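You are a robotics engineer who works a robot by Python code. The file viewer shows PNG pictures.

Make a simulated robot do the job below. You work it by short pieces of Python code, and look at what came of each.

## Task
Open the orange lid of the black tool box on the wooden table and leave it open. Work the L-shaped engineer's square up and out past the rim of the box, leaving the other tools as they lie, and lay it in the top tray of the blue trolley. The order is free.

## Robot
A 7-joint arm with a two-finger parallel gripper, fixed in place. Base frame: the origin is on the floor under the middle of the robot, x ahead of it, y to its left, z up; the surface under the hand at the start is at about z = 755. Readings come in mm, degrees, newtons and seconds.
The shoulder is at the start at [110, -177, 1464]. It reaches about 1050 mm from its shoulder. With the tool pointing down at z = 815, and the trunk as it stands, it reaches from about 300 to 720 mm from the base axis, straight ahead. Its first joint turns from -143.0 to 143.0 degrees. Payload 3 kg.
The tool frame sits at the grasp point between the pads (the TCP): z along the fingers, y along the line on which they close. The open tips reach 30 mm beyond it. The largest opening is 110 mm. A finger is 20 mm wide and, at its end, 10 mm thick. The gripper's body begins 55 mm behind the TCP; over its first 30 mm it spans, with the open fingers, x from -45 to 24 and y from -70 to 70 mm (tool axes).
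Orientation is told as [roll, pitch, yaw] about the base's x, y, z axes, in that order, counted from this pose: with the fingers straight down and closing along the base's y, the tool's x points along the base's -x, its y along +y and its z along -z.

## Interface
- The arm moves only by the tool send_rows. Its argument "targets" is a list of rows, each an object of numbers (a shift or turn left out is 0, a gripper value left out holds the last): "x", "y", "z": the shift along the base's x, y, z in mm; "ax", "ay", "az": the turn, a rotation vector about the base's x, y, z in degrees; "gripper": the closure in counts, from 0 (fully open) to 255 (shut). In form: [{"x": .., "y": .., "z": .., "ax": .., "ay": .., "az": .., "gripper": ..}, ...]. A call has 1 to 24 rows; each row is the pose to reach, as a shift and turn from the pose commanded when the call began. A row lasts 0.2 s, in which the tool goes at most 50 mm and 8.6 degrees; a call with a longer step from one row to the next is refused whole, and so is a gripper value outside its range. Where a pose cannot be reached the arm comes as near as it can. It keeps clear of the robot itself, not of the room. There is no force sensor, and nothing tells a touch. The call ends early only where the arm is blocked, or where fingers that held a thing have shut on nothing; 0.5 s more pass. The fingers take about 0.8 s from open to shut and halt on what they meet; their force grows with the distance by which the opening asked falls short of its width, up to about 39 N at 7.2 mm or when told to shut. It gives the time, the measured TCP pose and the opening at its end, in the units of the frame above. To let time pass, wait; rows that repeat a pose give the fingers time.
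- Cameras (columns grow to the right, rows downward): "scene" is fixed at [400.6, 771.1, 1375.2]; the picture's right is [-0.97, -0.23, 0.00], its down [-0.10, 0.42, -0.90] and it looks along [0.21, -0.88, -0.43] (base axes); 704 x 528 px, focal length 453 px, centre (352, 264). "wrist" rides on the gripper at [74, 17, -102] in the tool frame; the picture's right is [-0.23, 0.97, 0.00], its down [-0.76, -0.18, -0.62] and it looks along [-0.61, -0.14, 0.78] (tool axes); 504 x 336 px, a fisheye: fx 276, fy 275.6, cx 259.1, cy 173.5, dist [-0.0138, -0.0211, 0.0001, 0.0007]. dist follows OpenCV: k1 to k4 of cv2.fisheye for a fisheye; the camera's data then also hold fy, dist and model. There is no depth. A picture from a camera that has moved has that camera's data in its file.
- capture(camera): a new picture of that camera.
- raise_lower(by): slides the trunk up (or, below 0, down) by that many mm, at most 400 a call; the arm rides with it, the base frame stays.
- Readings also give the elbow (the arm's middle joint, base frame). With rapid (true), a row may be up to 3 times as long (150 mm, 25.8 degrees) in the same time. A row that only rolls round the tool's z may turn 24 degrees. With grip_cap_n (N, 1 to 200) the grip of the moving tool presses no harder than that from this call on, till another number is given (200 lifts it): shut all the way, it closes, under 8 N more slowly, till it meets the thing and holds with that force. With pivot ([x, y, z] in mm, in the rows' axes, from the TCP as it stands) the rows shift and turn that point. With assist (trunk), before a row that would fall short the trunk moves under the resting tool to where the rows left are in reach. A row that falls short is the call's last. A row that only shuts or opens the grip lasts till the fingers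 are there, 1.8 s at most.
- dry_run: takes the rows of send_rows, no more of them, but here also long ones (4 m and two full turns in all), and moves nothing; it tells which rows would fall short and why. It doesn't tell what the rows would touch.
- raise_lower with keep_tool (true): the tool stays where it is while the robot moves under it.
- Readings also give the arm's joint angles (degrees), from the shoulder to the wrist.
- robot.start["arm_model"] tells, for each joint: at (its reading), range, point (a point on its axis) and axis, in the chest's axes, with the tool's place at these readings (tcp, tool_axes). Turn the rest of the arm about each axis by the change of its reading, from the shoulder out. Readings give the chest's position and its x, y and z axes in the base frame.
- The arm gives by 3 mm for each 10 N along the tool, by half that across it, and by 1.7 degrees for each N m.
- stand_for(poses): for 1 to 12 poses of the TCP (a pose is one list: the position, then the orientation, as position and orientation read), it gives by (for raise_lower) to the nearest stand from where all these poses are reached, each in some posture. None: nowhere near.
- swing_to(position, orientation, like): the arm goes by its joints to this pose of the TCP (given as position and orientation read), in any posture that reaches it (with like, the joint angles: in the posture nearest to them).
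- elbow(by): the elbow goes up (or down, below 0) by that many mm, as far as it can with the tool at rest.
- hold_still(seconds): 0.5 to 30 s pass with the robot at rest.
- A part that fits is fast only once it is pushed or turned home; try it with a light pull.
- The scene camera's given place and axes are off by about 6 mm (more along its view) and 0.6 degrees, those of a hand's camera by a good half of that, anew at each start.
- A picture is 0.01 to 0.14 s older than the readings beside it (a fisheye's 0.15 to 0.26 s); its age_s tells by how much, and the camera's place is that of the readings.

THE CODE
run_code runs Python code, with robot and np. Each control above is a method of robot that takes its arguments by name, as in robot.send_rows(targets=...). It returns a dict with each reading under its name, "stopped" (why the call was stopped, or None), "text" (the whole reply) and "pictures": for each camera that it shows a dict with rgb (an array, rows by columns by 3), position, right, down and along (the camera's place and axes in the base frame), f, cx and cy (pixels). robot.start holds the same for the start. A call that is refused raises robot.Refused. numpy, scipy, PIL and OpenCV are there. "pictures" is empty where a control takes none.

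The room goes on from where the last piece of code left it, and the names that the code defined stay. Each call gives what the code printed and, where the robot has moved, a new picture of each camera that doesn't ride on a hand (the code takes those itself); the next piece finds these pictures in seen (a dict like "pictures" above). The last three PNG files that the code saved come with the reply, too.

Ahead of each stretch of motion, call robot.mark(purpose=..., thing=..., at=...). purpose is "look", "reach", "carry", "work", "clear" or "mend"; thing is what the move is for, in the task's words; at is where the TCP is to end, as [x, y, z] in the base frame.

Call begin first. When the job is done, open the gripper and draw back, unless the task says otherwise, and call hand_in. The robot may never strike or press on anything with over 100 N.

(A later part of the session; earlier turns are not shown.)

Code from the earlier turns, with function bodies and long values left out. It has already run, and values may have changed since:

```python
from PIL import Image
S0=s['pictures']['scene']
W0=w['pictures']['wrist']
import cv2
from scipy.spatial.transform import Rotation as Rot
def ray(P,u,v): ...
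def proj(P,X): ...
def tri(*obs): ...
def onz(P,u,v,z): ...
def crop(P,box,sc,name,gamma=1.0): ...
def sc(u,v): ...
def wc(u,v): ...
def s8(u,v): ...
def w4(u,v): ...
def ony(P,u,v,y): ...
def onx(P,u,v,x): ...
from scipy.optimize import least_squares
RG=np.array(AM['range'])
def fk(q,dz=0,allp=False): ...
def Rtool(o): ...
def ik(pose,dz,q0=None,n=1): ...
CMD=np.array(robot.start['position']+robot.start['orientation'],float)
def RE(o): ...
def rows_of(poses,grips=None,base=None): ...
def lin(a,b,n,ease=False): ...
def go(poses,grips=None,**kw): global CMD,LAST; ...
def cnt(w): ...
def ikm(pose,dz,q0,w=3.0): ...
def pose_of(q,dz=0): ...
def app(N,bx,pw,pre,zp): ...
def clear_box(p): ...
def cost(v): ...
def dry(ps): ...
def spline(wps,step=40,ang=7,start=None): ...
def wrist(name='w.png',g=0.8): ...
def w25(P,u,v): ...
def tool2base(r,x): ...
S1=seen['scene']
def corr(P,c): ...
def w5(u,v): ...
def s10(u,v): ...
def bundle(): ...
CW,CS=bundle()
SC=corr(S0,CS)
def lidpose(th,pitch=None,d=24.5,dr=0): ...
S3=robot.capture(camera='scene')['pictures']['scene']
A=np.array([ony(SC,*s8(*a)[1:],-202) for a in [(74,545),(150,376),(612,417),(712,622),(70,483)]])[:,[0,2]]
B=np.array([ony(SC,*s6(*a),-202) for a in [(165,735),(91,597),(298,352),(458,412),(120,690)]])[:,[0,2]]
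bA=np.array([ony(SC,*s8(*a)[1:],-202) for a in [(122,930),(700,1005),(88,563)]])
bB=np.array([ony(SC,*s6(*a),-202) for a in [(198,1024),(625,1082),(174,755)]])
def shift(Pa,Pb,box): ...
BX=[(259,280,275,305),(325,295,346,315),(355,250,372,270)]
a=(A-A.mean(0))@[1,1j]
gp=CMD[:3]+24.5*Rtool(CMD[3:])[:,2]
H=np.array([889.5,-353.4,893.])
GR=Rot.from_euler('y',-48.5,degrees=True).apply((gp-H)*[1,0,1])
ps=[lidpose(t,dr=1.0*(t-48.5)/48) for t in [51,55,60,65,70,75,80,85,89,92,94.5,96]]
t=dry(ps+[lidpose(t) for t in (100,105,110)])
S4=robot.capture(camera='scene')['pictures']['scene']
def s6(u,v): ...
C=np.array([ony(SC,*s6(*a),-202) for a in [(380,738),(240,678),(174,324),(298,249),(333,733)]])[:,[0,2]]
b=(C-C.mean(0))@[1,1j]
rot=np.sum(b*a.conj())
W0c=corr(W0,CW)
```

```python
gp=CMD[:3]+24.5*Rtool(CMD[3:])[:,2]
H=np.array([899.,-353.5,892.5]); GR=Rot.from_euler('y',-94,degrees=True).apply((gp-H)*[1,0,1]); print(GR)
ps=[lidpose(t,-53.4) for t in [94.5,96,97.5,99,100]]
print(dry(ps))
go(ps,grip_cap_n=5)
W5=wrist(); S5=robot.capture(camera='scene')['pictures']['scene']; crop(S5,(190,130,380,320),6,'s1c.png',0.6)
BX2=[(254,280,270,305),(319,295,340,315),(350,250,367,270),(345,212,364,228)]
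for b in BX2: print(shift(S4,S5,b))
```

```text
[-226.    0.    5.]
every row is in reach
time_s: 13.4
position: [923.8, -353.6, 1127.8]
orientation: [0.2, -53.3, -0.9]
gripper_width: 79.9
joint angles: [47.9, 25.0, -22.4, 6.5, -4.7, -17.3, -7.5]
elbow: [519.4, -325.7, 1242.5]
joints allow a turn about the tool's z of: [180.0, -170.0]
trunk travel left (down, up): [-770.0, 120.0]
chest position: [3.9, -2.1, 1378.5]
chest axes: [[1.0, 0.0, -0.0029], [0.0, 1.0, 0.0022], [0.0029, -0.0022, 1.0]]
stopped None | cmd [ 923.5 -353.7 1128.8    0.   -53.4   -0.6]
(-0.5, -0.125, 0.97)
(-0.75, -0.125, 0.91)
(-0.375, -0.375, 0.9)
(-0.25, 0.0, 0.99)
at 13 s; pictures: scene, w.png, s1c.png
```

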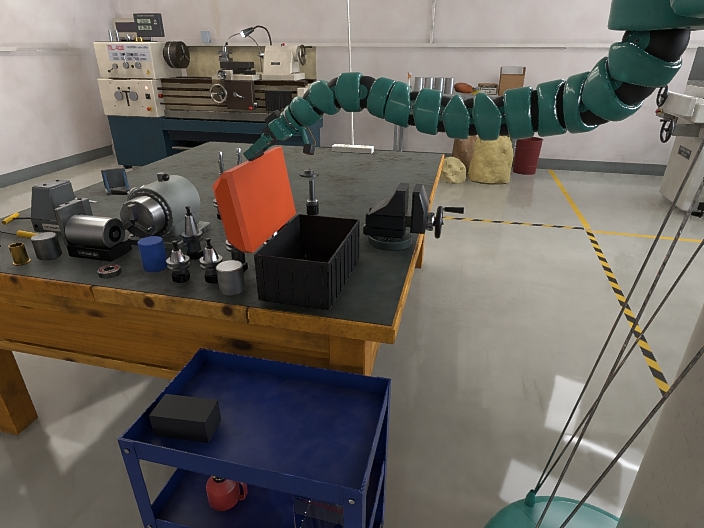

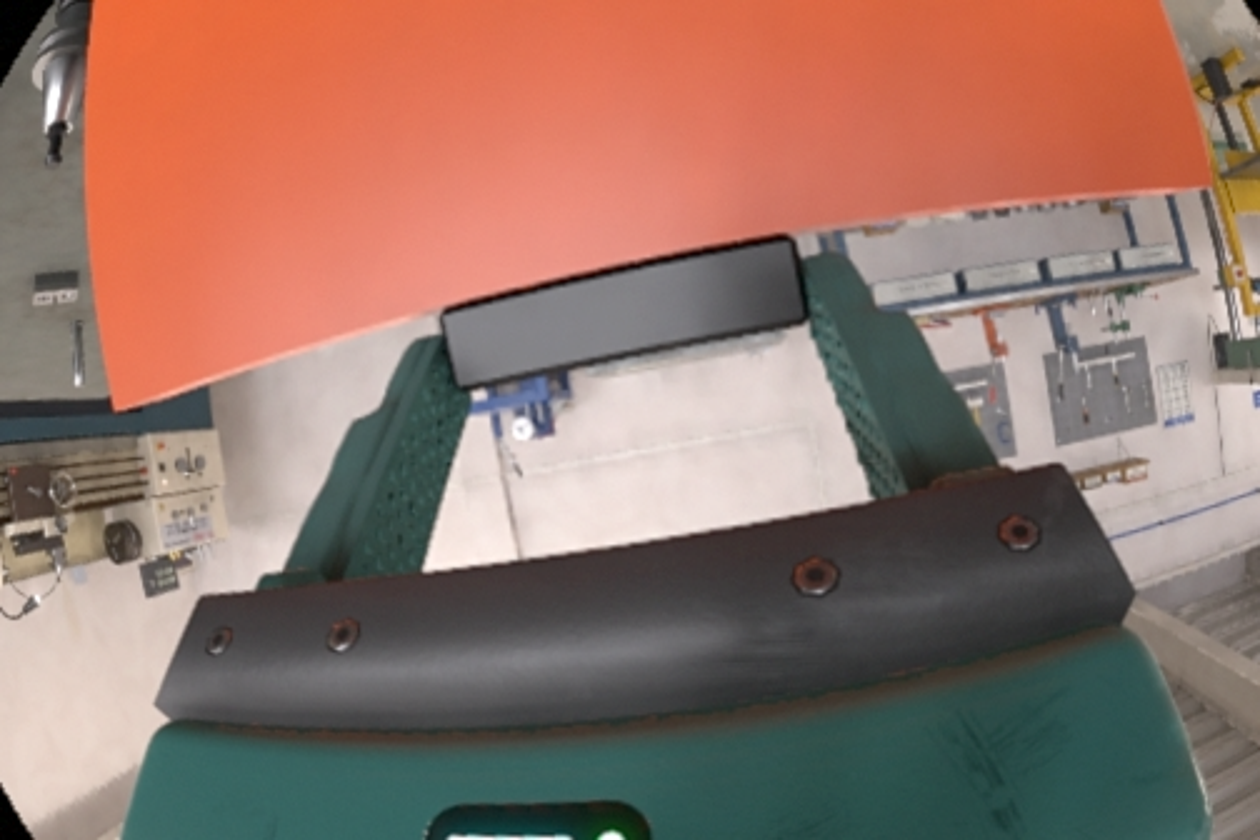

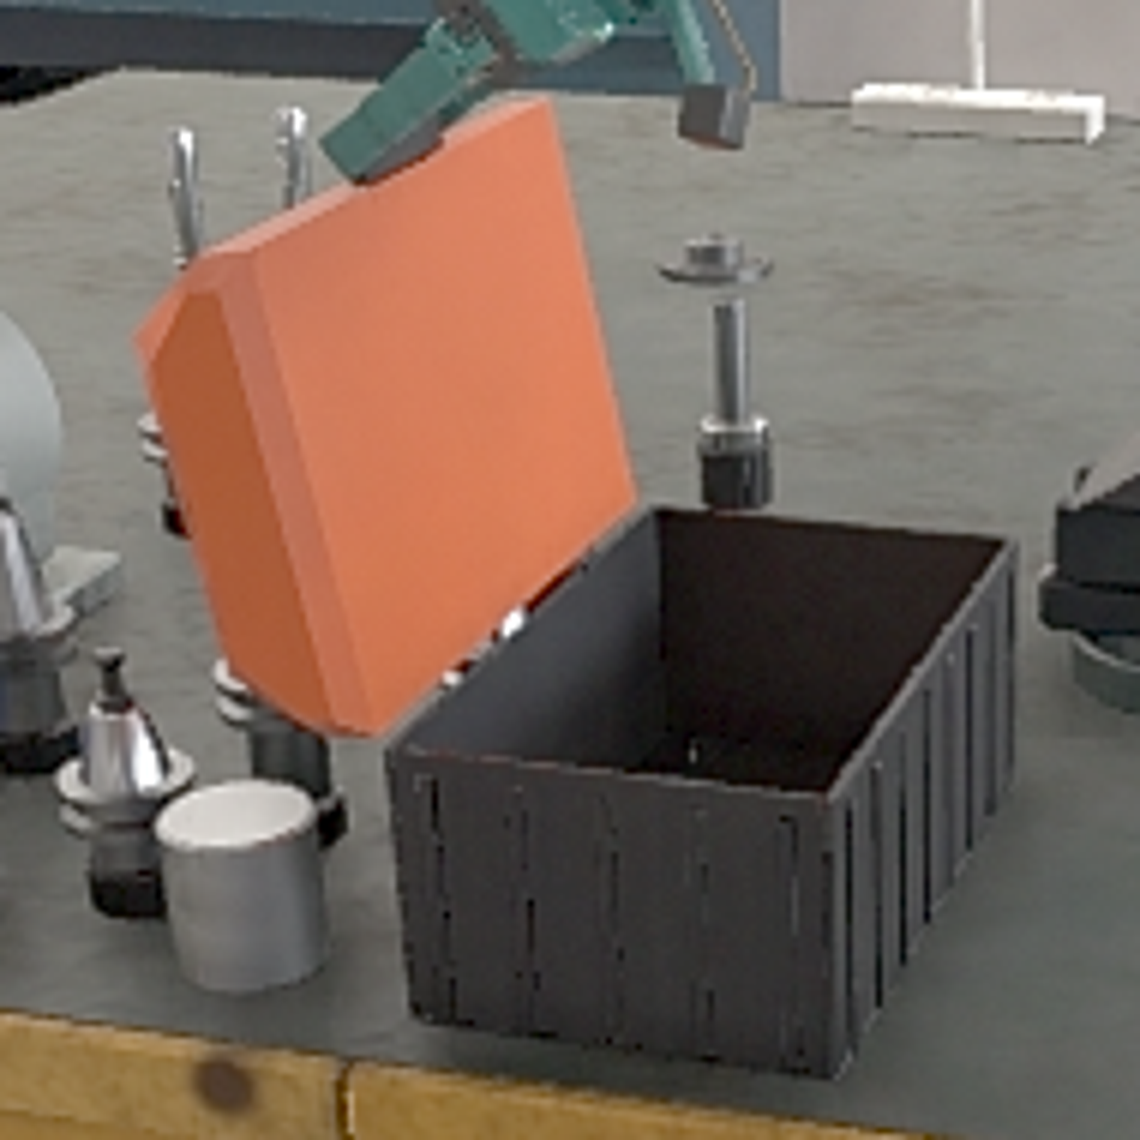

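```python
print('tray corner far +y rim',*tri((SC,118,439),(W0c,449,120.5)))
print('black box top',*tri((SC,149.5,416),(W0c,438,117.5)),*tri((SC,207.5,422),(W0c,437.5,79)),*tri((SC,164.5,394),(W0c,419,121)),*tri((SC,217.5,399),(W0c,417,82)))
print('black box bottom',*tri((SC,220,421.5),(W0c,410.5,75.5)))
for dz in (-150,-250,-350,-450):
    out=[]
    for z in (790,1000):
      for pit in (0,-10,-20):
        q=np.array([45,25,-20,10,10,-25,0.])
        xm=None
        for x in range(720,920,10):
            e,q=ik(np.array([x,-355,z,0,pit,0.]),dz,q)
            if e<1:xm=x
        out.append((z,pit,xm))
    print(dz,out)
```

```text
tray corner far +y rim [1051.7  197.5  620.9] [1.2, 1.2]
black box top [1020.7  134.6  634.4] [2.0, 2.0] [887.  120.5 633. ] [1.4, 1.4] [1029.4   62.8  630.4] [1.2, 1.2] [897.9  48.7 628.8] [3.4, 3.4]
black box bottom [898.1  57.4 569. ] [0.9, 0.9]
-150 [(790, 0, 750), (790, -10, 780), (790, -20, 810), (1000, 0, 770), (1000, -10, 810), (1000, -20, 840)]
-250 [(790, 0, 770), (790, -10, 810), (790, -20, 840), (1000, 0, 750), (1000, -10, 790), (1000, -20, 830)]
-350 [(790, 0, 780), (790, -10, 810), (790, -20, 840), (1000, 0, None), (1000, -10, None), (1000, -20, 800)]
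-450 [(790, 0, 750), (790, -10, 800), (790, -20, 830), (1000, 0, None), (1000, -10, None), (1000, -20, None)]
at 13 s; pictures: none, as the robot has not moved
```

```python
ps=spline([[893,-354,1148,0,-50,-0.5],[820,-355,1155,0,-26,0],[755,-356,1150,0,-4,0]],step=36,ang=7)
t=dry(ps);print(len(ps),t)
if t.startswith('every'):
    robot.mark(purpose='clear',thing='orange lid of the tool box',at=[755,-356,1150])
    go([CMD]+ps,[20]+[None]*len(ps),grip_cap_n=200)
    W6=wrist(g=0.6); S6=robot.capture(camera='scene')['pictures']['scene']; crop(S6,(190,130,380,320),6,'s1c.png',0.6)
    for b in BX2: print(shift(S4,S6,b))
```

```text
8 every row is in reach
time_s: 17.2
position: [753.5, -354.2, 1150.5]
orientation: [0.2, -4.0, 0.0]
gripper_width: 100.9
joint angles: [53.3, 33.1, -24.8, 3.8, 7.7, -35.6, -1.3]
elbow: [514.8, -346.1, 1371.0]
joints allow a turn about the tool's z of: [170.0, -170.0]
trunk travel left (down, up): [-770.0, 120.0]
chest position: [3.4, -3.4, 1378.9]
chest axes: [[1.0, -0.0001, -0.0022], [0.0001, 1.0, 0.0023], [0.0022, -0.0023, 1.0]]
stopped None | cmd [ 755. -356. 1150.    0.   -4.    0.]
(-0.5, -0.125, 0.97)
(-0.875, -0.125, 0.92)
(-0.375, -0.375, 0.91)
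(-0.25, 0.0, 0.99)
at 17 s; pictures: scene, w.png, s1c.png
```

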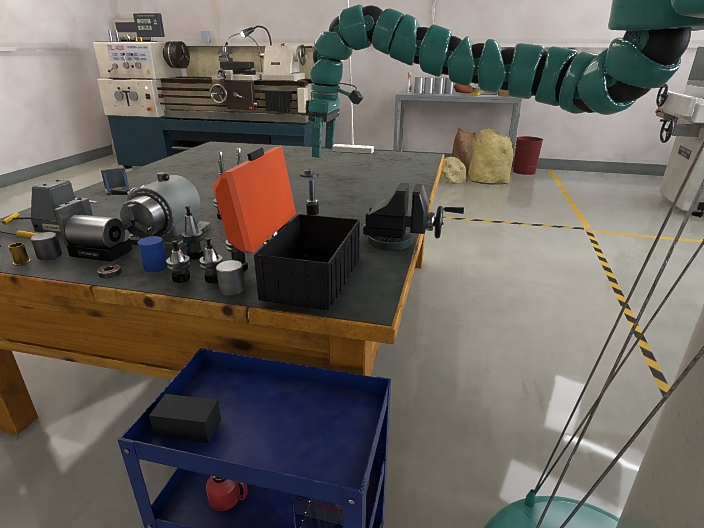

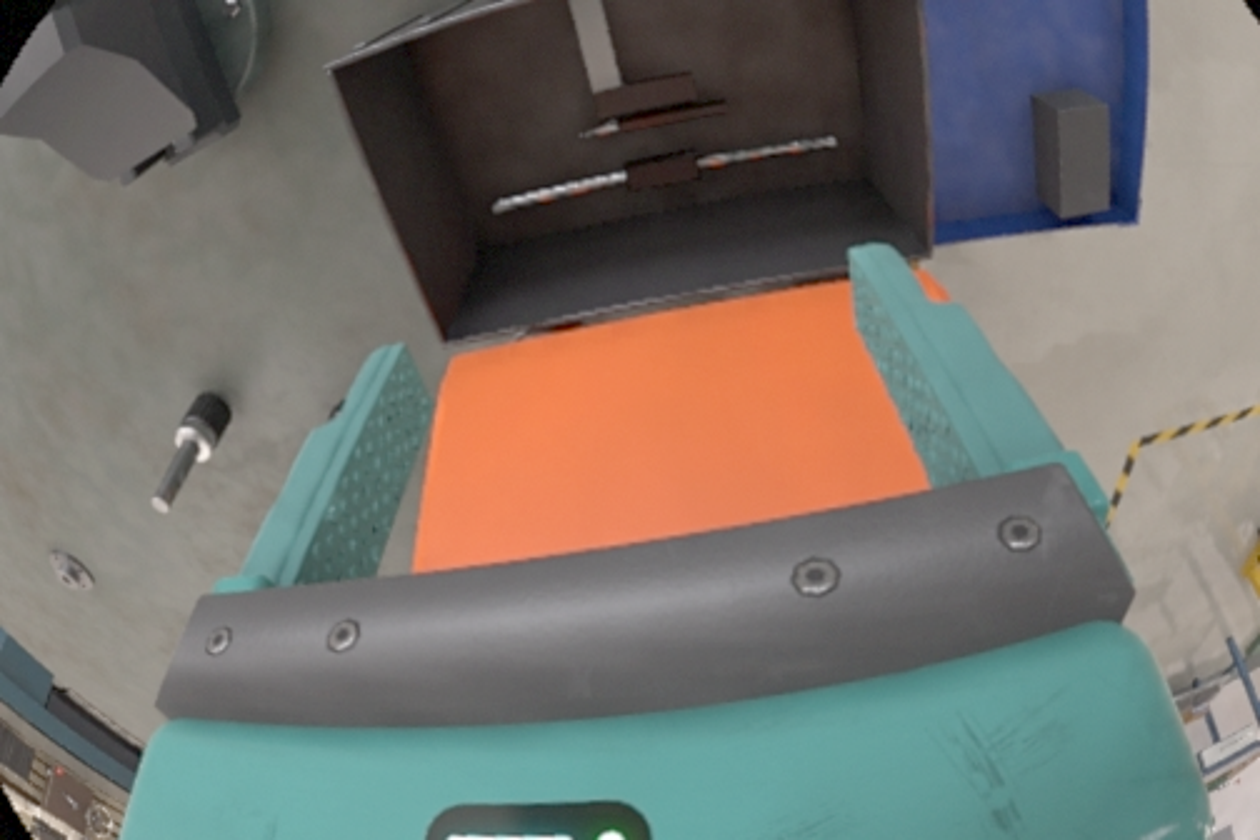

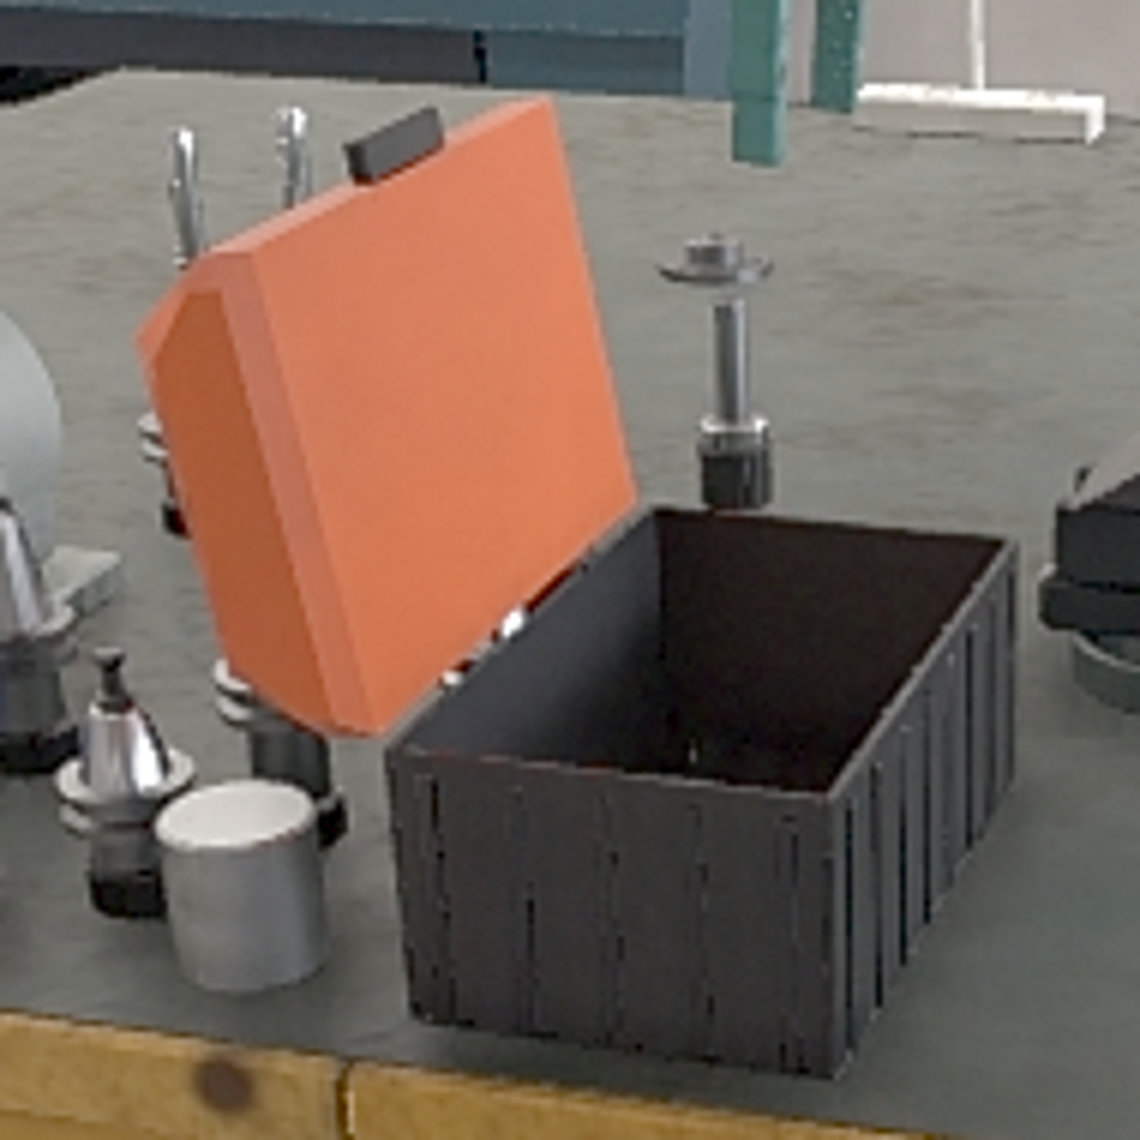

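```python
crop(W6,(180,0,360,110),7,'w6c.png',0.45)
robot.mark(purpose='reach',thing="engineer's square",at=[755,-356,970])
r=robot.raise_lower(by=-180);print(r['text']);LAST=r
CMD[2]-=180
W7=wrist(g=0.55);crop(W7,(150,0,400,150),5,'w7c.png',0.45)
```

```text
time_s: 19.8
position: [753.8, -354.3, 972.4]
orientation: [0.2, -4.0, 0.0]
gripper_width: 100.9
joint angles: [53.2, 33.1, -24.7, 3.6, 7.7, -35.4, -1.4]
elbow: [515.1, -350.0, 1192.8]
trunk travel left (down, up): [-590.0, 300.0]
chest position: [3.1, -2.3, 1203.5]
chest axes: [[1.0, 0.0, -0.0022], [0.0, 1.0, 0.0022], [0.0022, -0.0022, 1.0]]
at 20 s; pictures: scene, w6c.png, w.png, w7c.png
```

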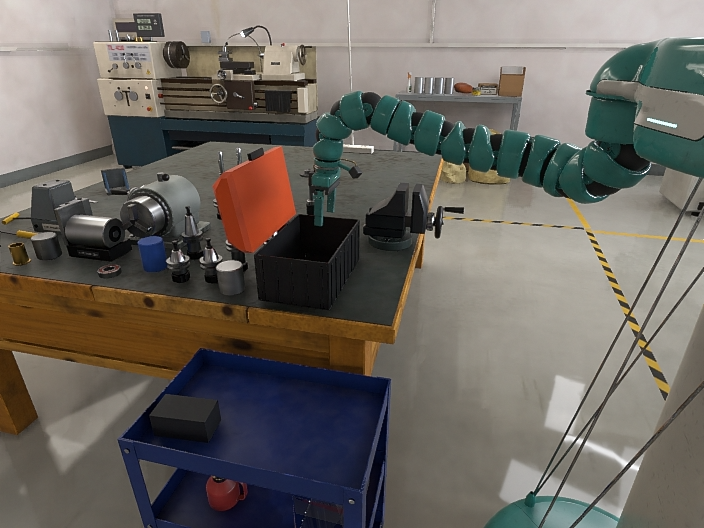

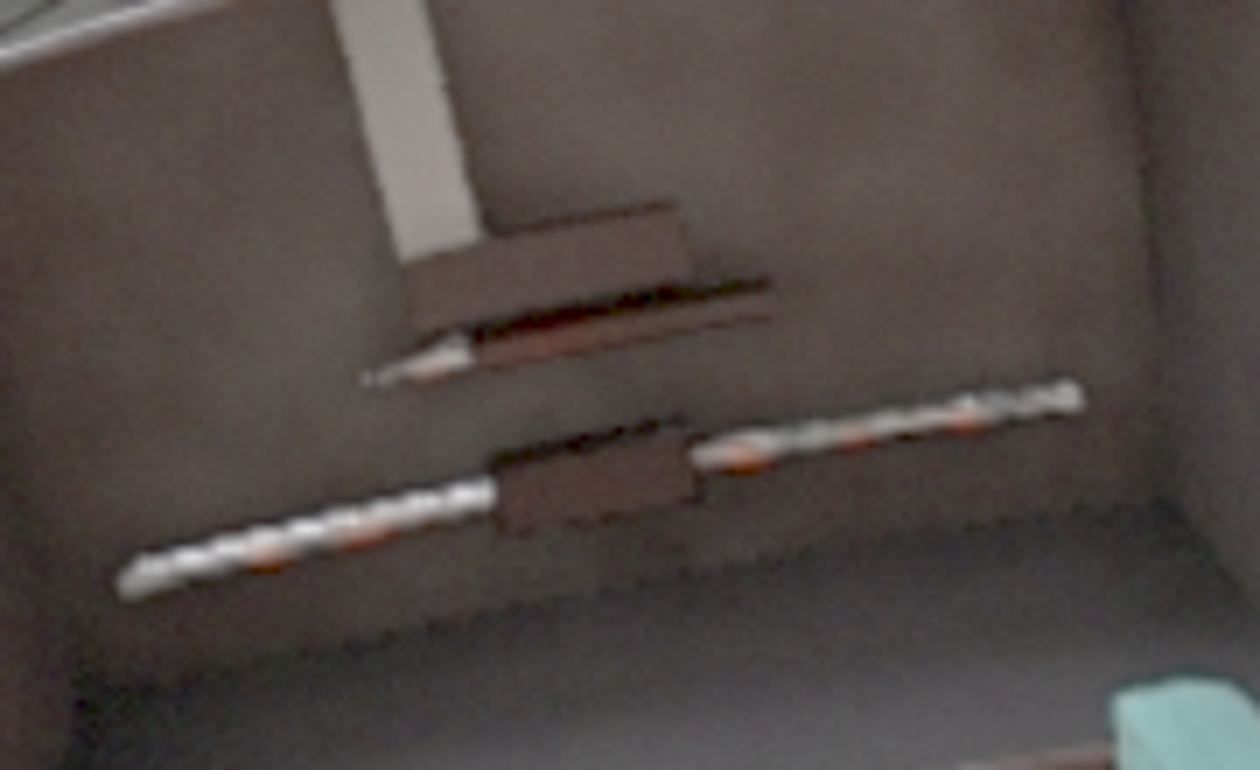

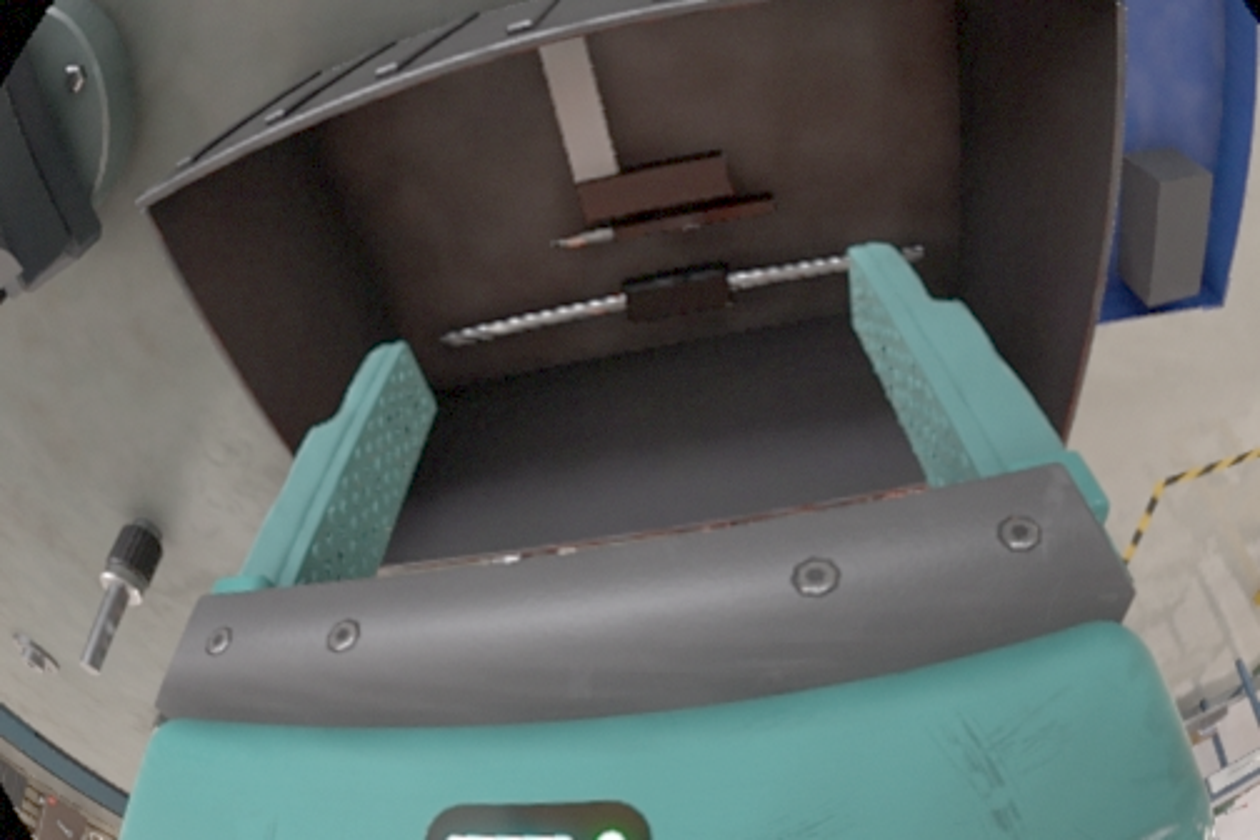

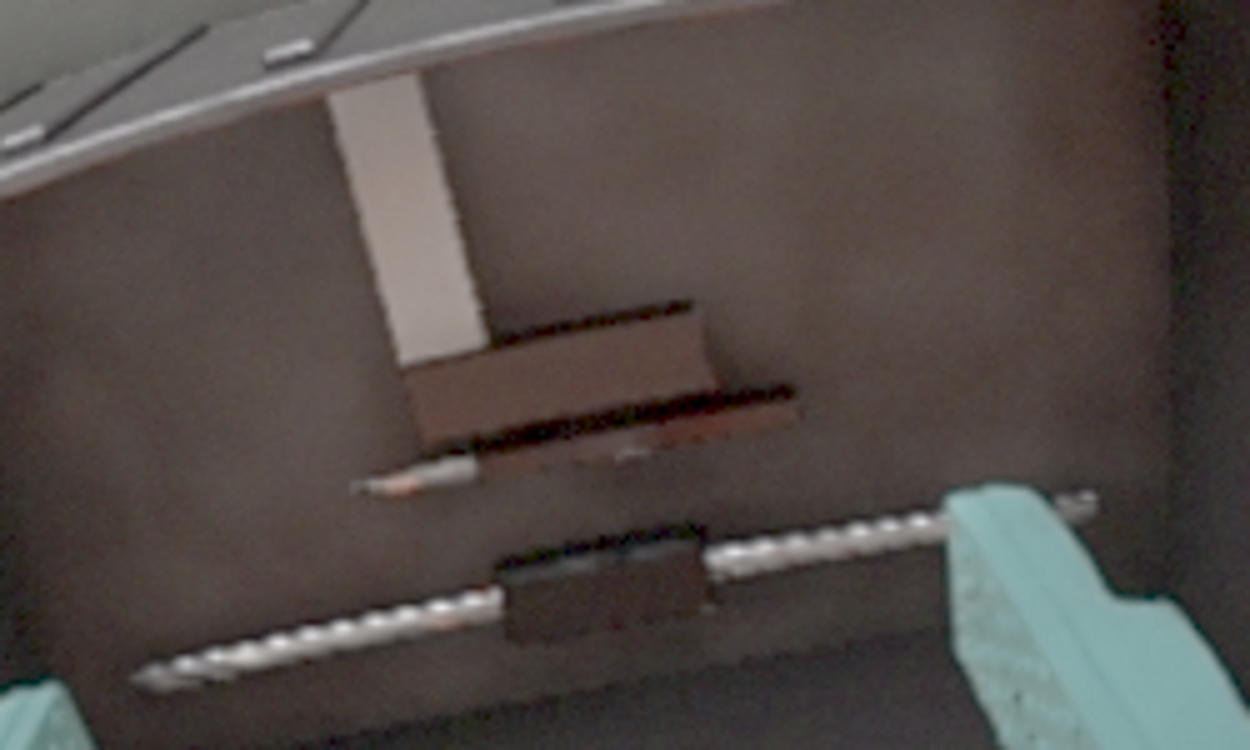

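```python
W6c=corr(W6,CW);W7c=corr(W7,CW);R7=LAST
def a6(u,v): return (W6c,180+u/7-.5,v/7-.5)
def a7(u,v): return (W7c,150+u/5-.5,v/5-.5)
for k,a,b in [('blade/stock -y',(400,262),(401,367)),('blade/stock +y',(482,240),(490,345)),('stock front +y',(677,207),(696,310)),('stock back +y',(694,281),(719,393)),('stock back -y',(420,337),(426,450)),
 ('punch tip',(362,380),(352,489)),('punch sh',(472,353),(477,463)),('wrench -y',(118,583),(132,682)),('wrench +y',(1084,395),(1098,502)),('wr body-',(495,492),(503,601)),('wr body+',(692,457),(706,562)),('floor corner +',(1163,500),(1172,612))]:
    X,e=tri(a6(*a),a7(*b));print(k,X,e,onz(*a7(*b),760),onz(*a7(*b),768))
print('rim front -y',*tri(w25(W6c,327,66),w25(W7c,138,202),(SC,*s6(1017,539))))
print('rim back -y',*tri(w25(W6c,443,344),(SC,*s6(650,505))))
print('rim back +y',*tri(w25(W6c,934,259),(SC,*s6(386,752))))
print('rim front at blade',onz(*a7(375,66),886),onz(*a7(375,84),886))
for z in (758,762,766): print(z,onz(*a7(327,95),z),onz(*a7(418,73),z))
print('floor back edge',[onz(*w25(W7c,u,v),756) for u,v in((450,393),(640,348),(830,316))])
print('scene floor corner',onx(SC,*s6(668,700),893))
def ortho(P,z,xr,yr,s,name,g=0.5):
    xs=np.arange(xr[0],xr[1],1/s);ys=np.arange(yr[0],yr[1],1/s);X,Y=np.meshgrid(xs,ys,indexing='ij')
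    d=np.stack([X,Y,np.full_like(X,z)],-1)-P['position'];x,y,zz=d@P['right'],d@P['down'],d@P['along']
    if P.get('model'):
        r=np.hypot(x,y);t=np.arctan2(r,zz);k=P['dist'];td=t*(1+k[0]*t**2+k[1]*t**4+k[2]*t**6+k[3]*t**8);u=P['cx']+P['f']*td*x/r;v=P['cy']+P['fy']*td*y/r
    else: u=P['cx']+P['f']*x/zz;v=P['cy']+P['f']*y/zz
    im=cv2.remap((255*(P['rgb']/255.)**g).astype(np.uint8),u.astype(np.float32),v.astype(np.float32),cv2.INTER_CUBIC)
    st=20 if s>=3 else 100
    for xx in range(int(np.ceil(xr[0]/st))*st,xr[1],st):
        j=int((xx-xr[0])*s);cv2.line(im,(0,j),(12,j),(255,255,0),1);cv2.putText(im,str(xx),(14,j+4),0,.45,(255,255,0))
        for yy in range(int(np.ceil(yr[0]/st))*st,yr[1],st): cv2.circle(im,(int((yy-yr[0])*s),j),1,(0,255,0),-1)
    for yy in range(int(np.ceil(yr[0]/st))*st,yr[1],st):
        j=int((yy-yr[0])*s);cv2.line(im,(j,0),(j,12),(255,255,0),1);cv2.putText(im,str(yy),(j-18,26),0,.45,(255,255,0))
    Image.fromarray(im).save(name)
ortho(W7c,764,(680,910),(-510,-190),4,'o.png')
S7=robot.capture(camera='scene')['pictures']['scene'];crop(S7,(290,110,390,235),9,'s1c.png',0.6)
for x in ([74,17,-102],[24,70,-55],[-45,70,-55],[24,-70,-55],[0,0,30]): print(x,(proj(SC,tool2base(R7,x))+.5-[290,110])*9)
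```

```text
blade/stock -y [ 790.7 -390.6  745.1] [0.2, 0.2] [ 785. -388.  760.] [ 782.  -386.6  768. ]
blade/stock +y [ 789.9 -368.1  746.3] [0.3, 0.3] [ 784.9 -366.3  760. ] [ 781.9 -365.4  768. ]
stock front +y [ 792.  -317.3  747. ] [0.4, 0.4] [ 787.  -317.5  760. ] [ 783.9 -317.9  768. ]
stock back +y [ 809.  -317.1  761.3] [1.0, 1.0] [ 809.5 -316.   760. ] [ 805.9 -316.4  768. ]
stock back -y [ 809.7 -389.3  756.2] [0.3, 0.3] [ 808.1 -388.3  760. ] [ 804.5 -386.9  768. ]
punch tip [ 816.8 -408.8  755.2] [1.7, 1.7] [ 813.7 -409.1  760. ] [ 810.  -407.1  768. ]
punch sh [ 818.5 -378.2  752. ] [0.2, 0.2] [ 814.7 -377.2  760. ] [ 811.  -376.1  768. ]
wrench -y [ 855.9 -488.7  756.6] [0.3, 0.3] [ 853.7 -487.3  760. ] [ 848.9 -483.2  768. ]
wrench +y [ 859.6 -220.5  758.7] [0.9, 0.9] [ 858.4 -220.2  760. ] [ 853.5 -223.1  768. ]
wr body- [ 857.4 -381.5  756.9] [0.0, 0.0] [ 855.5 -381.   760. ] [ 850.7 -379.7  768. ]
wr body+ [ 861.5 -327.7  751.3] [0.6, 0.6] [ 856.2 -327.2  760. ] [ 851.4 -327.3  768. ]
floor corner + [ 885.  -206.2  778.8] [1.2, 1.2] [ 898.4 -196.9  760. ] [ 892.4 -200.4  768. ]
rim front -y [ 691.3 -506.   888.7] [1.5, 0.8, 0.9]
rim back -y [ 887.6 -510.9  889.8] [1.0, 1.0]
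rim back +y [ 894.7 -195.6  889.6] [1.1, 1.1]
rim front at blade [ 694.8 -356.8  886. ] [ 697.2 -357.5  886. ]
758 [ 715.9 -385.8  758. ] [ 716.5 -365.2  758. ]
762 [ 715.3 -385.1  762. ] [ 715.9 -364.8  762. ]
766 [ 714.7 -384.4  766. ] [ 715.3 -364.4  766. ]
floor back edge [array([ 892.9, -499.7,  756. ]), array([ 890.1, -382. ,  756. ]), array([ 892.9, -274.7,  756. ])]
scene floor corner [ 893.  -531.9  769.4]
[74, 17, -102] [554.6 593.8]
[24, 70, -55] [324.3 785.4]
[-45, 70, -55] [ 88.4 752.8]
[24, -70, -55] [454.1 652. ]
[0, 0, 30] [303.9 976.1]
at 20 s; pictures: o.png, s1c.png
```

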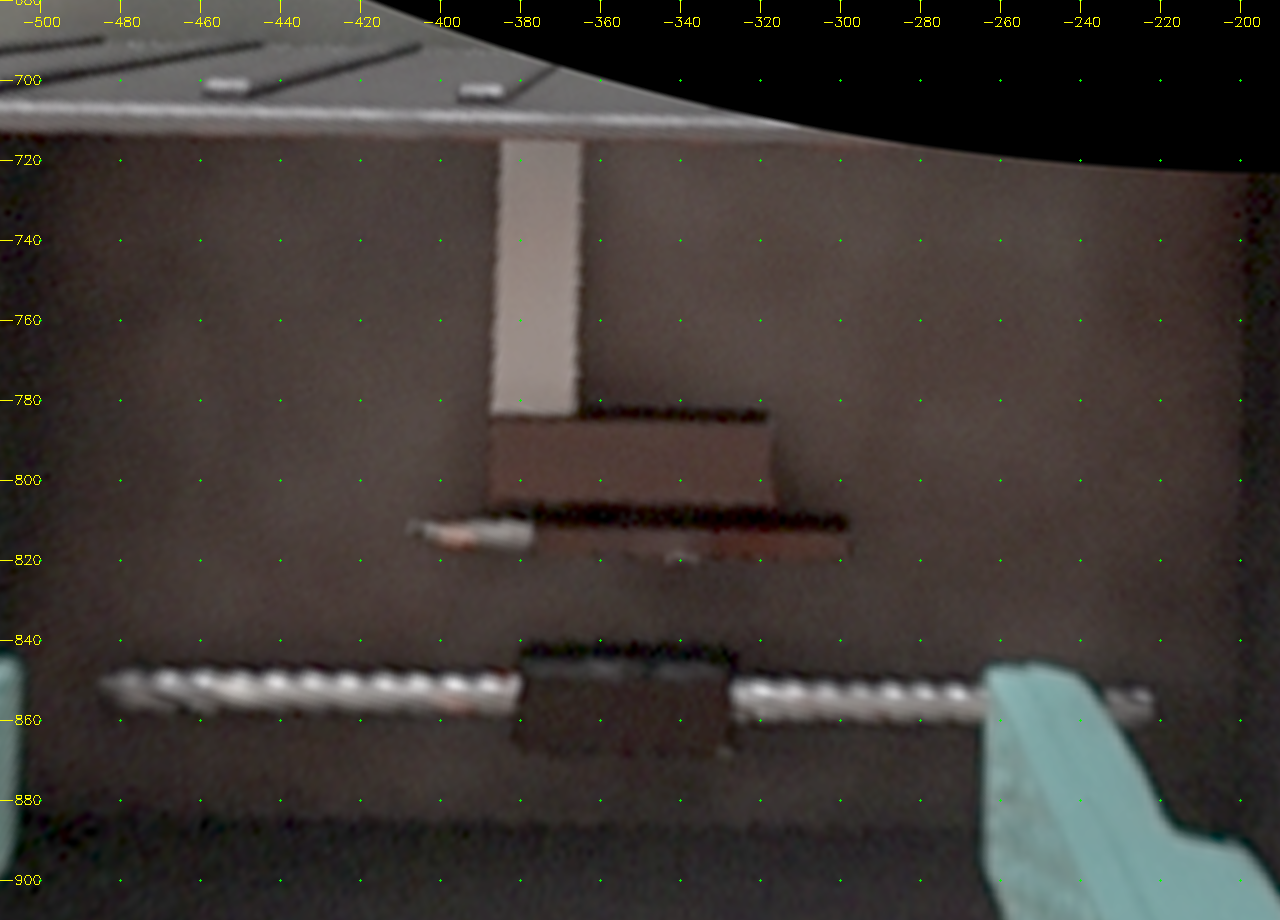

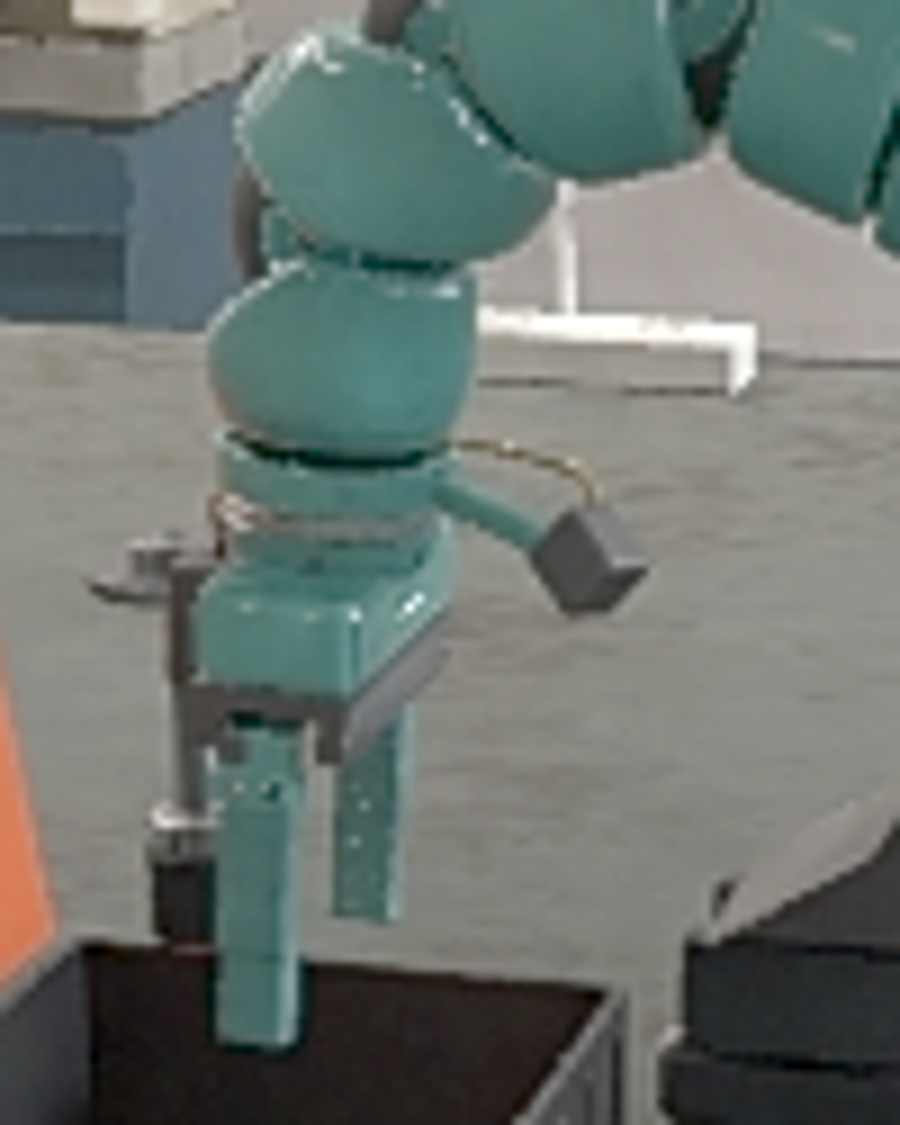

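```python
def ori(lean,yaw): return (Rot.from_euler('z',-1.6,degrees=True)*Rot.from_euler('y',lean,degrees=True)*Rot.from_euler('z',yaw+1.6,degrees=True)).as_euler('xyz',degrees=True)
def turnpath(end,lean,yaw,N=23):
    ps=[]
    for i in range(1,N+1):
        t=i/N; ps.append(np.r_[CMD[:3]+(np.array(end)-CMD[:3])*t,ori(-4+(lean+4)*t,yaw*t)])
    return ps
for lean in (-8,-10):
  for yaw in (178.4,-181.6):
    print(lean,yaw,dry(turnpath([783,-353.5,900],lean,yaw)+[np.r_[788,-353.5,865,ori(lean,yaw)]]))
    print(ik(np.r_[783,-353.5,900,ori(lean,yaw)],-180,np.r_[LAST['joint angles'][:6],-np.sign(yaw)*170]))
```

```text
-8 178.4 would fall short: row 23, 24 (row 23: joint 7 at its end (1 is at the shoulder); short by 4.0 mm and 9.0 degrees; another posture of the arm reaches the last pose; with assist the robot looks for a place from which the rows are in reach)
(np.float64(31.00758290339447), array([  52.5,   28.8,  -26.8,    3.8,   -7. ,  -30.7, -172. ]))
-8 -181.6 would fall short: row 23, 24 (row 23: joint 7 at its end (1 is at the shoulder); short by 0.0 mm and 9.0 degrees; another posture of the arm reaches the last pose; with assist the robot looks for a place from which the rows are in reach)
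(np.float64(7.395876179776994e-05), array([ 36.9,  30.2, -13.6,   1.9,   1.4, -30. , 172. ]))
-10 178.4 would fall short: row 23, 24 (row 23: joint 7 at its end (1 is at the shoulder); short by 3.0 mm and 8.0 degrees; another posture of the arm reaches the last pose; with assist the robot looks for a place from which the rows are in reach)
(np.float64(28.47516644316592), array([  53.8,   28.8,  -27.6,    3.6,   -7. ,  -30. , -172. ]))
-10 -181.6 would fall short: row 23, 24 (row 23: joint 7 at its end (1 is at the shoulder); short by 1.0 mm and 8.0 degrees; another posture of the arm reaches the last pose; with assist the robot looks for a place from which the rows are in reach)
(np.float64(7.318640058988522e-05), array([ 37.6,  30.7, -14. ,   0.7,   2.4, -28.3, 172. ]))
at 20 s; pictures: scene
```

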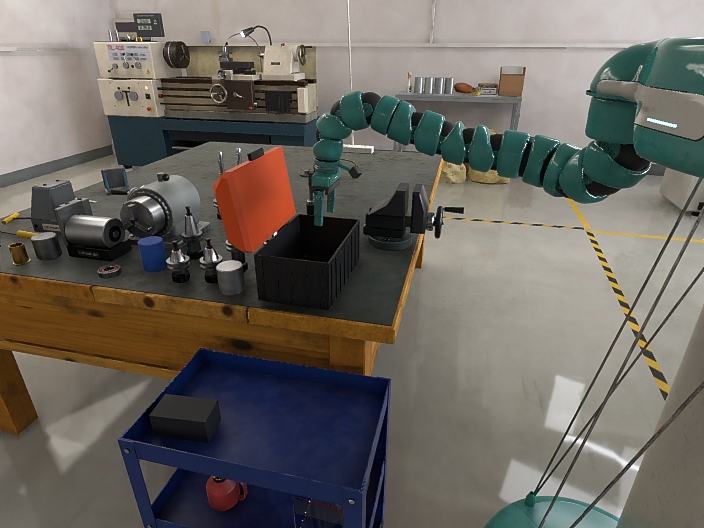

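```python
def ikj(pose,dz,q0,j3):
    Rt=Rtool(pose[3:]); q0=np.clip(q0,RG[:,0]+.01,RG[:,1]-.01)
    def f(q):
        p,R=fk(q,dz); return np.r_[p-pose[:3],200*Rot.from_matrix(R@Rt.T).as_rotvec(),0.3*(q[2]-j3)]
    r=least_squares(f,q0,bounds=(RG[:,0],RG[:,1]),max_nfev=200)
    return round(np.linalg.norm(r.fun[:6]),1),r.x
qn=np.array(LAST['joint angles']);print(pose_of(qn,-180),LAST['position'])
for lean in (-9,):
  for j3 in (-10,-5,0,8):
    q=np.array([30,30,j3,5,5,-32,165.])
    for x,z,dz in ((773,940,-180),(773,840,-280),(787,787,-280),(783,945,-280),(783,945,-200)):
        e,q=ikj(np.r_[x,-353.5,z,ori(lean,-181.6)],dz,q,j3);print(lean,j3,x,z,dz,e,q)
e,qs_=ikj(np.r_[775,-353.5,940,ori(-9,-181.6)],-180,np.array([30,30,-3,5,5,-32,165.]),-3)
for t in np.linspace(0,1,6): print(pose_of(qn+t*(qs_-qn),-180))
```

```text
[ 745.9 -343.8  985.8    0.1   -4.2   -0.1] [753.8, -354.3, 972.4]
-9 -10 773 940 -180 0.0 [ 32.7  33.1 -10.   -1.4   5.  -28.2 168.8]
-9 -10 773 840 -280 0.0 [ 32.7  33.1 -10.   -1.4   5.  -28.2 168.8]
-9 -10 787 787 -280 0.0 [ 32.1  30.  -10.    1.2   1.6 -28.7 169.5]
-9 -10 783 945 -280 0.0 [ 33.3  35.  -10.    2.4   7.1 -34.9 170.4]
-9 -10 783 945 -200 0.0 [ 32.6  33.2 -10.    0.3   5.  -30.5 169.5]
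-9 -5 773 940 -180 0.0 [ 25.9  33.2  -5.   -1.8   3.9 -27.9 165.5]
-9 -5 773 840 -280 0.0 [ 25.9  33.2  -5.   -1.8   3.9 -27.9 165.5]
-9 -5 787 787 -280 0.0 [ 25.5  30.2  -5.    0.8   2.3 -28.3 166.1]
-9 -5 783 945 -280 0.0 [ 26.1  35.1  -5.    1.7   5.1 -34.4 166.8]
-9 -5 783 945 -200 0.0 [ 25.8  33.3  -5.   -0.1   3.9 -30.2 166.1]
-9 0 773 940 -180 0.0 [ 19.2  33.   -0.   -1.5   2.7 -28.2 162.3]
-9 0 773 840 -280 0.0 [ 19.2  33.   -0.   -1.5   2.7 -28.2 162.3]
-9 0 787 787 -280 0.0 [ 18.8  30.   -0.    1.2   2.7 -28.7 162.8]
-9 0 783 945 -280 0.0 [ 18.9  34.8  -0.    2.1   2.8 -34.8 163.5]
-9 0 783 945 -200 0.0 [ 18.9  33.1   0.    0.2   2.7 -30.5 162.9]
-9 8 773 940 -180 0.0 [  8.3  32.1   8.    0.6   1.7 -30.1 157.4]
-9 8 773 840 -280 0.0 [  8.3  32.1   8.    0.6   1.7 -30.1 157.4]
-9 8 787 787 -280 0.0 [  8.1  28.6   8.    4.1   4.6 -31.4 158.3]
-9 8 783 945 -280 0.0 [  7.5  32.8   8.    6.4   1.2 -38.5 158.6]
-9 8 783 945 -200 0.0 [  7.9  31.9   8.    2.9   1.9 -32.8 158.1]
[ 745.9 -343.8  985.8    0.1   -4.2   -0.1]
[ 760.5 -350.3  979.3    3.3   -4.4  -36.7]
[ 770.8 -354.6  971.5    6.3   -2.   -73.1]
[ 776.7 -356.6  962.4    7.2    2.4 -109.1]
[ 778.1 -356.2  951.9    4.9    6.8 -145.2]
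[ 775.  -353.5  940.    -0.     9.   178.4]
at 20 s; pictures: none, as the robot has not moved
```

```python
OG=ori(-9,-181.6);print(OG)
robot.mark(purpose='reach',thing="engineer's square",at=[787,-353,787])
tgt=np.r_[779,-353.5,942,OG]
r=robot.swing_to(position=[float(v) for v in tgt[:3]],orientation=[float(v) for v in OG],like=[21.5,33,-2,-1.5,3,-28,163.5]);print(r['text']);LAST=r;CMD=tgt.copy()
W8=wrist(g=0.55);W8c=corr(W8,CW);ortho(W8c,764,(680,910),(-510,-190),4,'o.png')
```

```text
[  0.    9.  178.4]
time_s: 24.4
position: [778.8, -353.6, 943.2]
orientation: [0.0, 9.1, 178.4]
gripper_width: 100.9
joint angles: [-16.6, 28.5, 22.4, 7.6, 7.7, -36.3, 156.7]
elbow: [546.5, -259.4, 1136.2]
trunk travel left (down, up): [-595.0, 295.0]
chest position: [2.6, -1.4, 1199.9]
chest axes: [[1.0, 0.0, -0.0024], [0.0, 1.0, 0.0017], [0.0024, -0.0017, 1.0]]
at 24 s; pictures: scene, w.png, o.png
```

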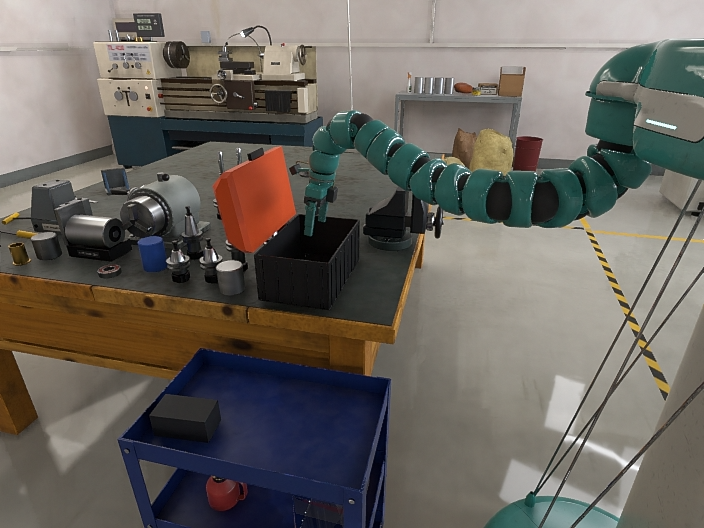

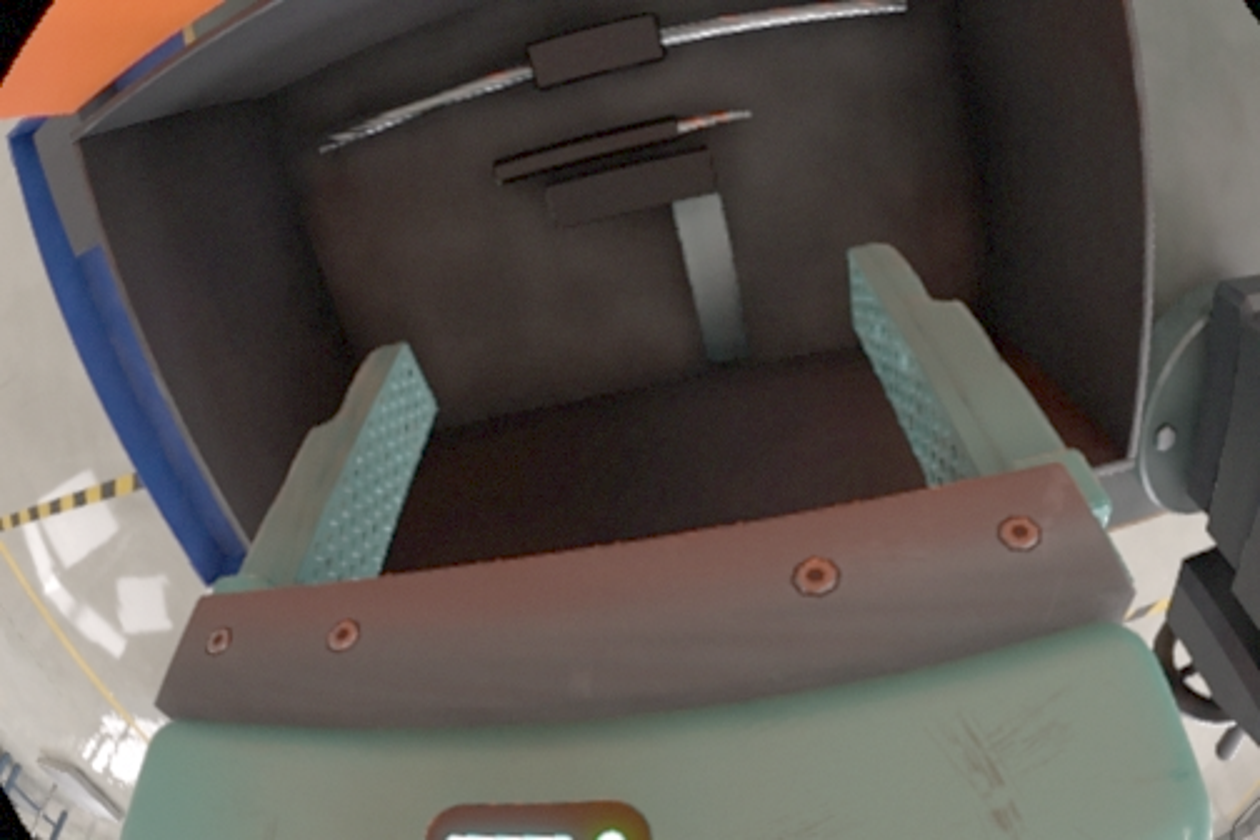

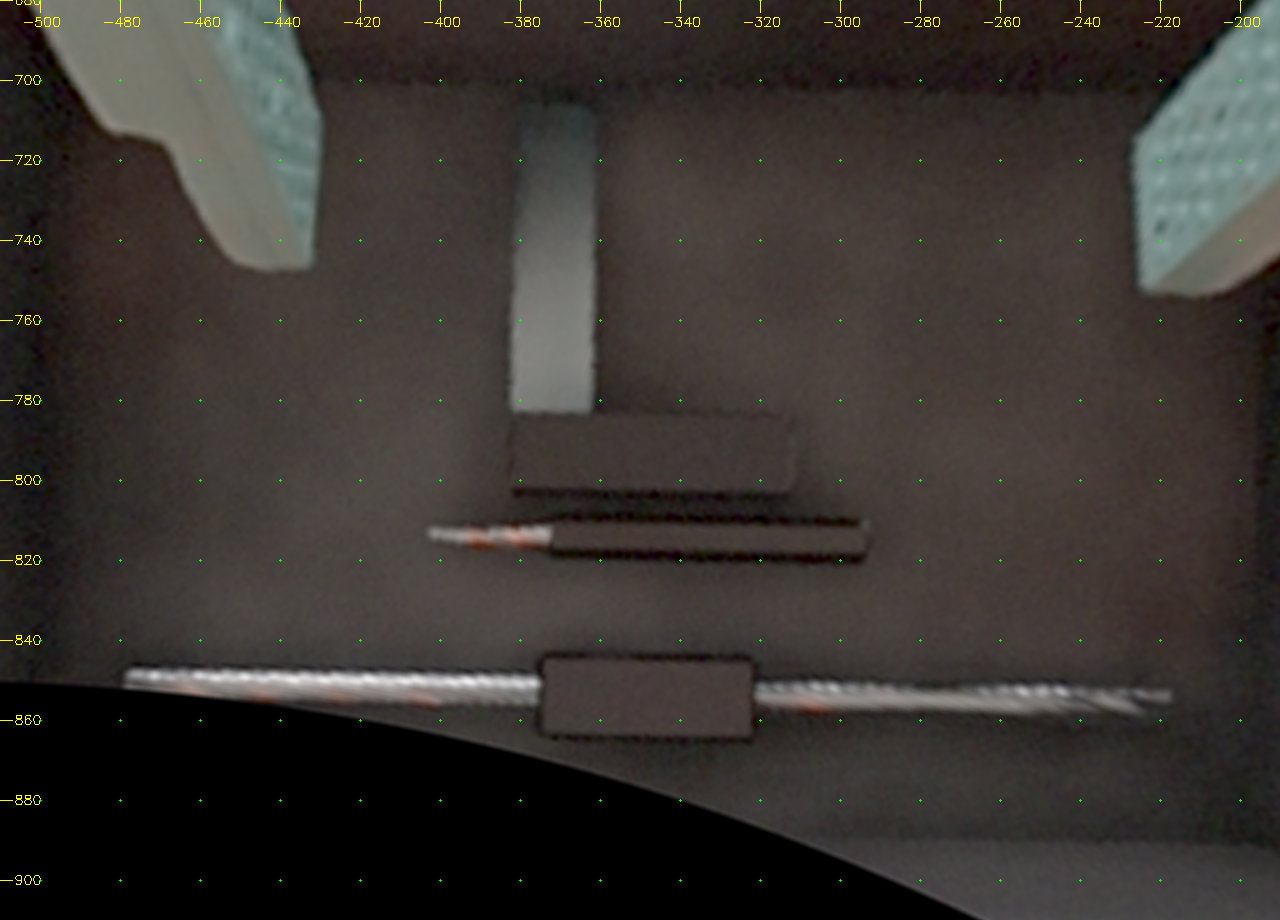

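```python
R8=LAST
r=robot.raise_lower(by=-90);print(r['text']);LAST=r;R9=r
CMD[2]-=90
W9=wrist(g=0.55);W9c=corr(W9,CW)
ortho(W9c,764,(690,880),(-430,-270),6,'o9.png',0.45);ortho(W8c,764,(690,880),(-430,-270),6,'o8.png',0.45);ortho(W7c,764,(690,880),(-430,-270),6,'o7.png',0.45)
Image.fromarray(np.hstack([np.array(Image.open(f'o{i}.png')) for i in (7,8)])).save('o78.png')
Image.open('o9.png').save('o9b.png');crop(W9,(0,0,504,336),2.5,'w.png',0.55)
```

```text
time_s: 26.2
position: [779.1, -354.2, 853.2]
orientation: [0.0, 9.2, 178.4]
gripper_width: 100.9
joint angles: [-17.3, 28.7, 22.8, 7.3, 7.2, -36.1, 156.2]
elbow: [541.8, -258.2, 1050.5]
trunk travel left (down, up): [-505.0, 385.0]
chest position: [2.6, -1.6, 1110.5]
chest axes: [[1.0, 0.0, -0.0023], [0.0, 1.0, 0.0017], [0.0023, -0.0017, 1.0]]
at 26 s; pictures: scene, o78.png, o9b.png, w.png
```

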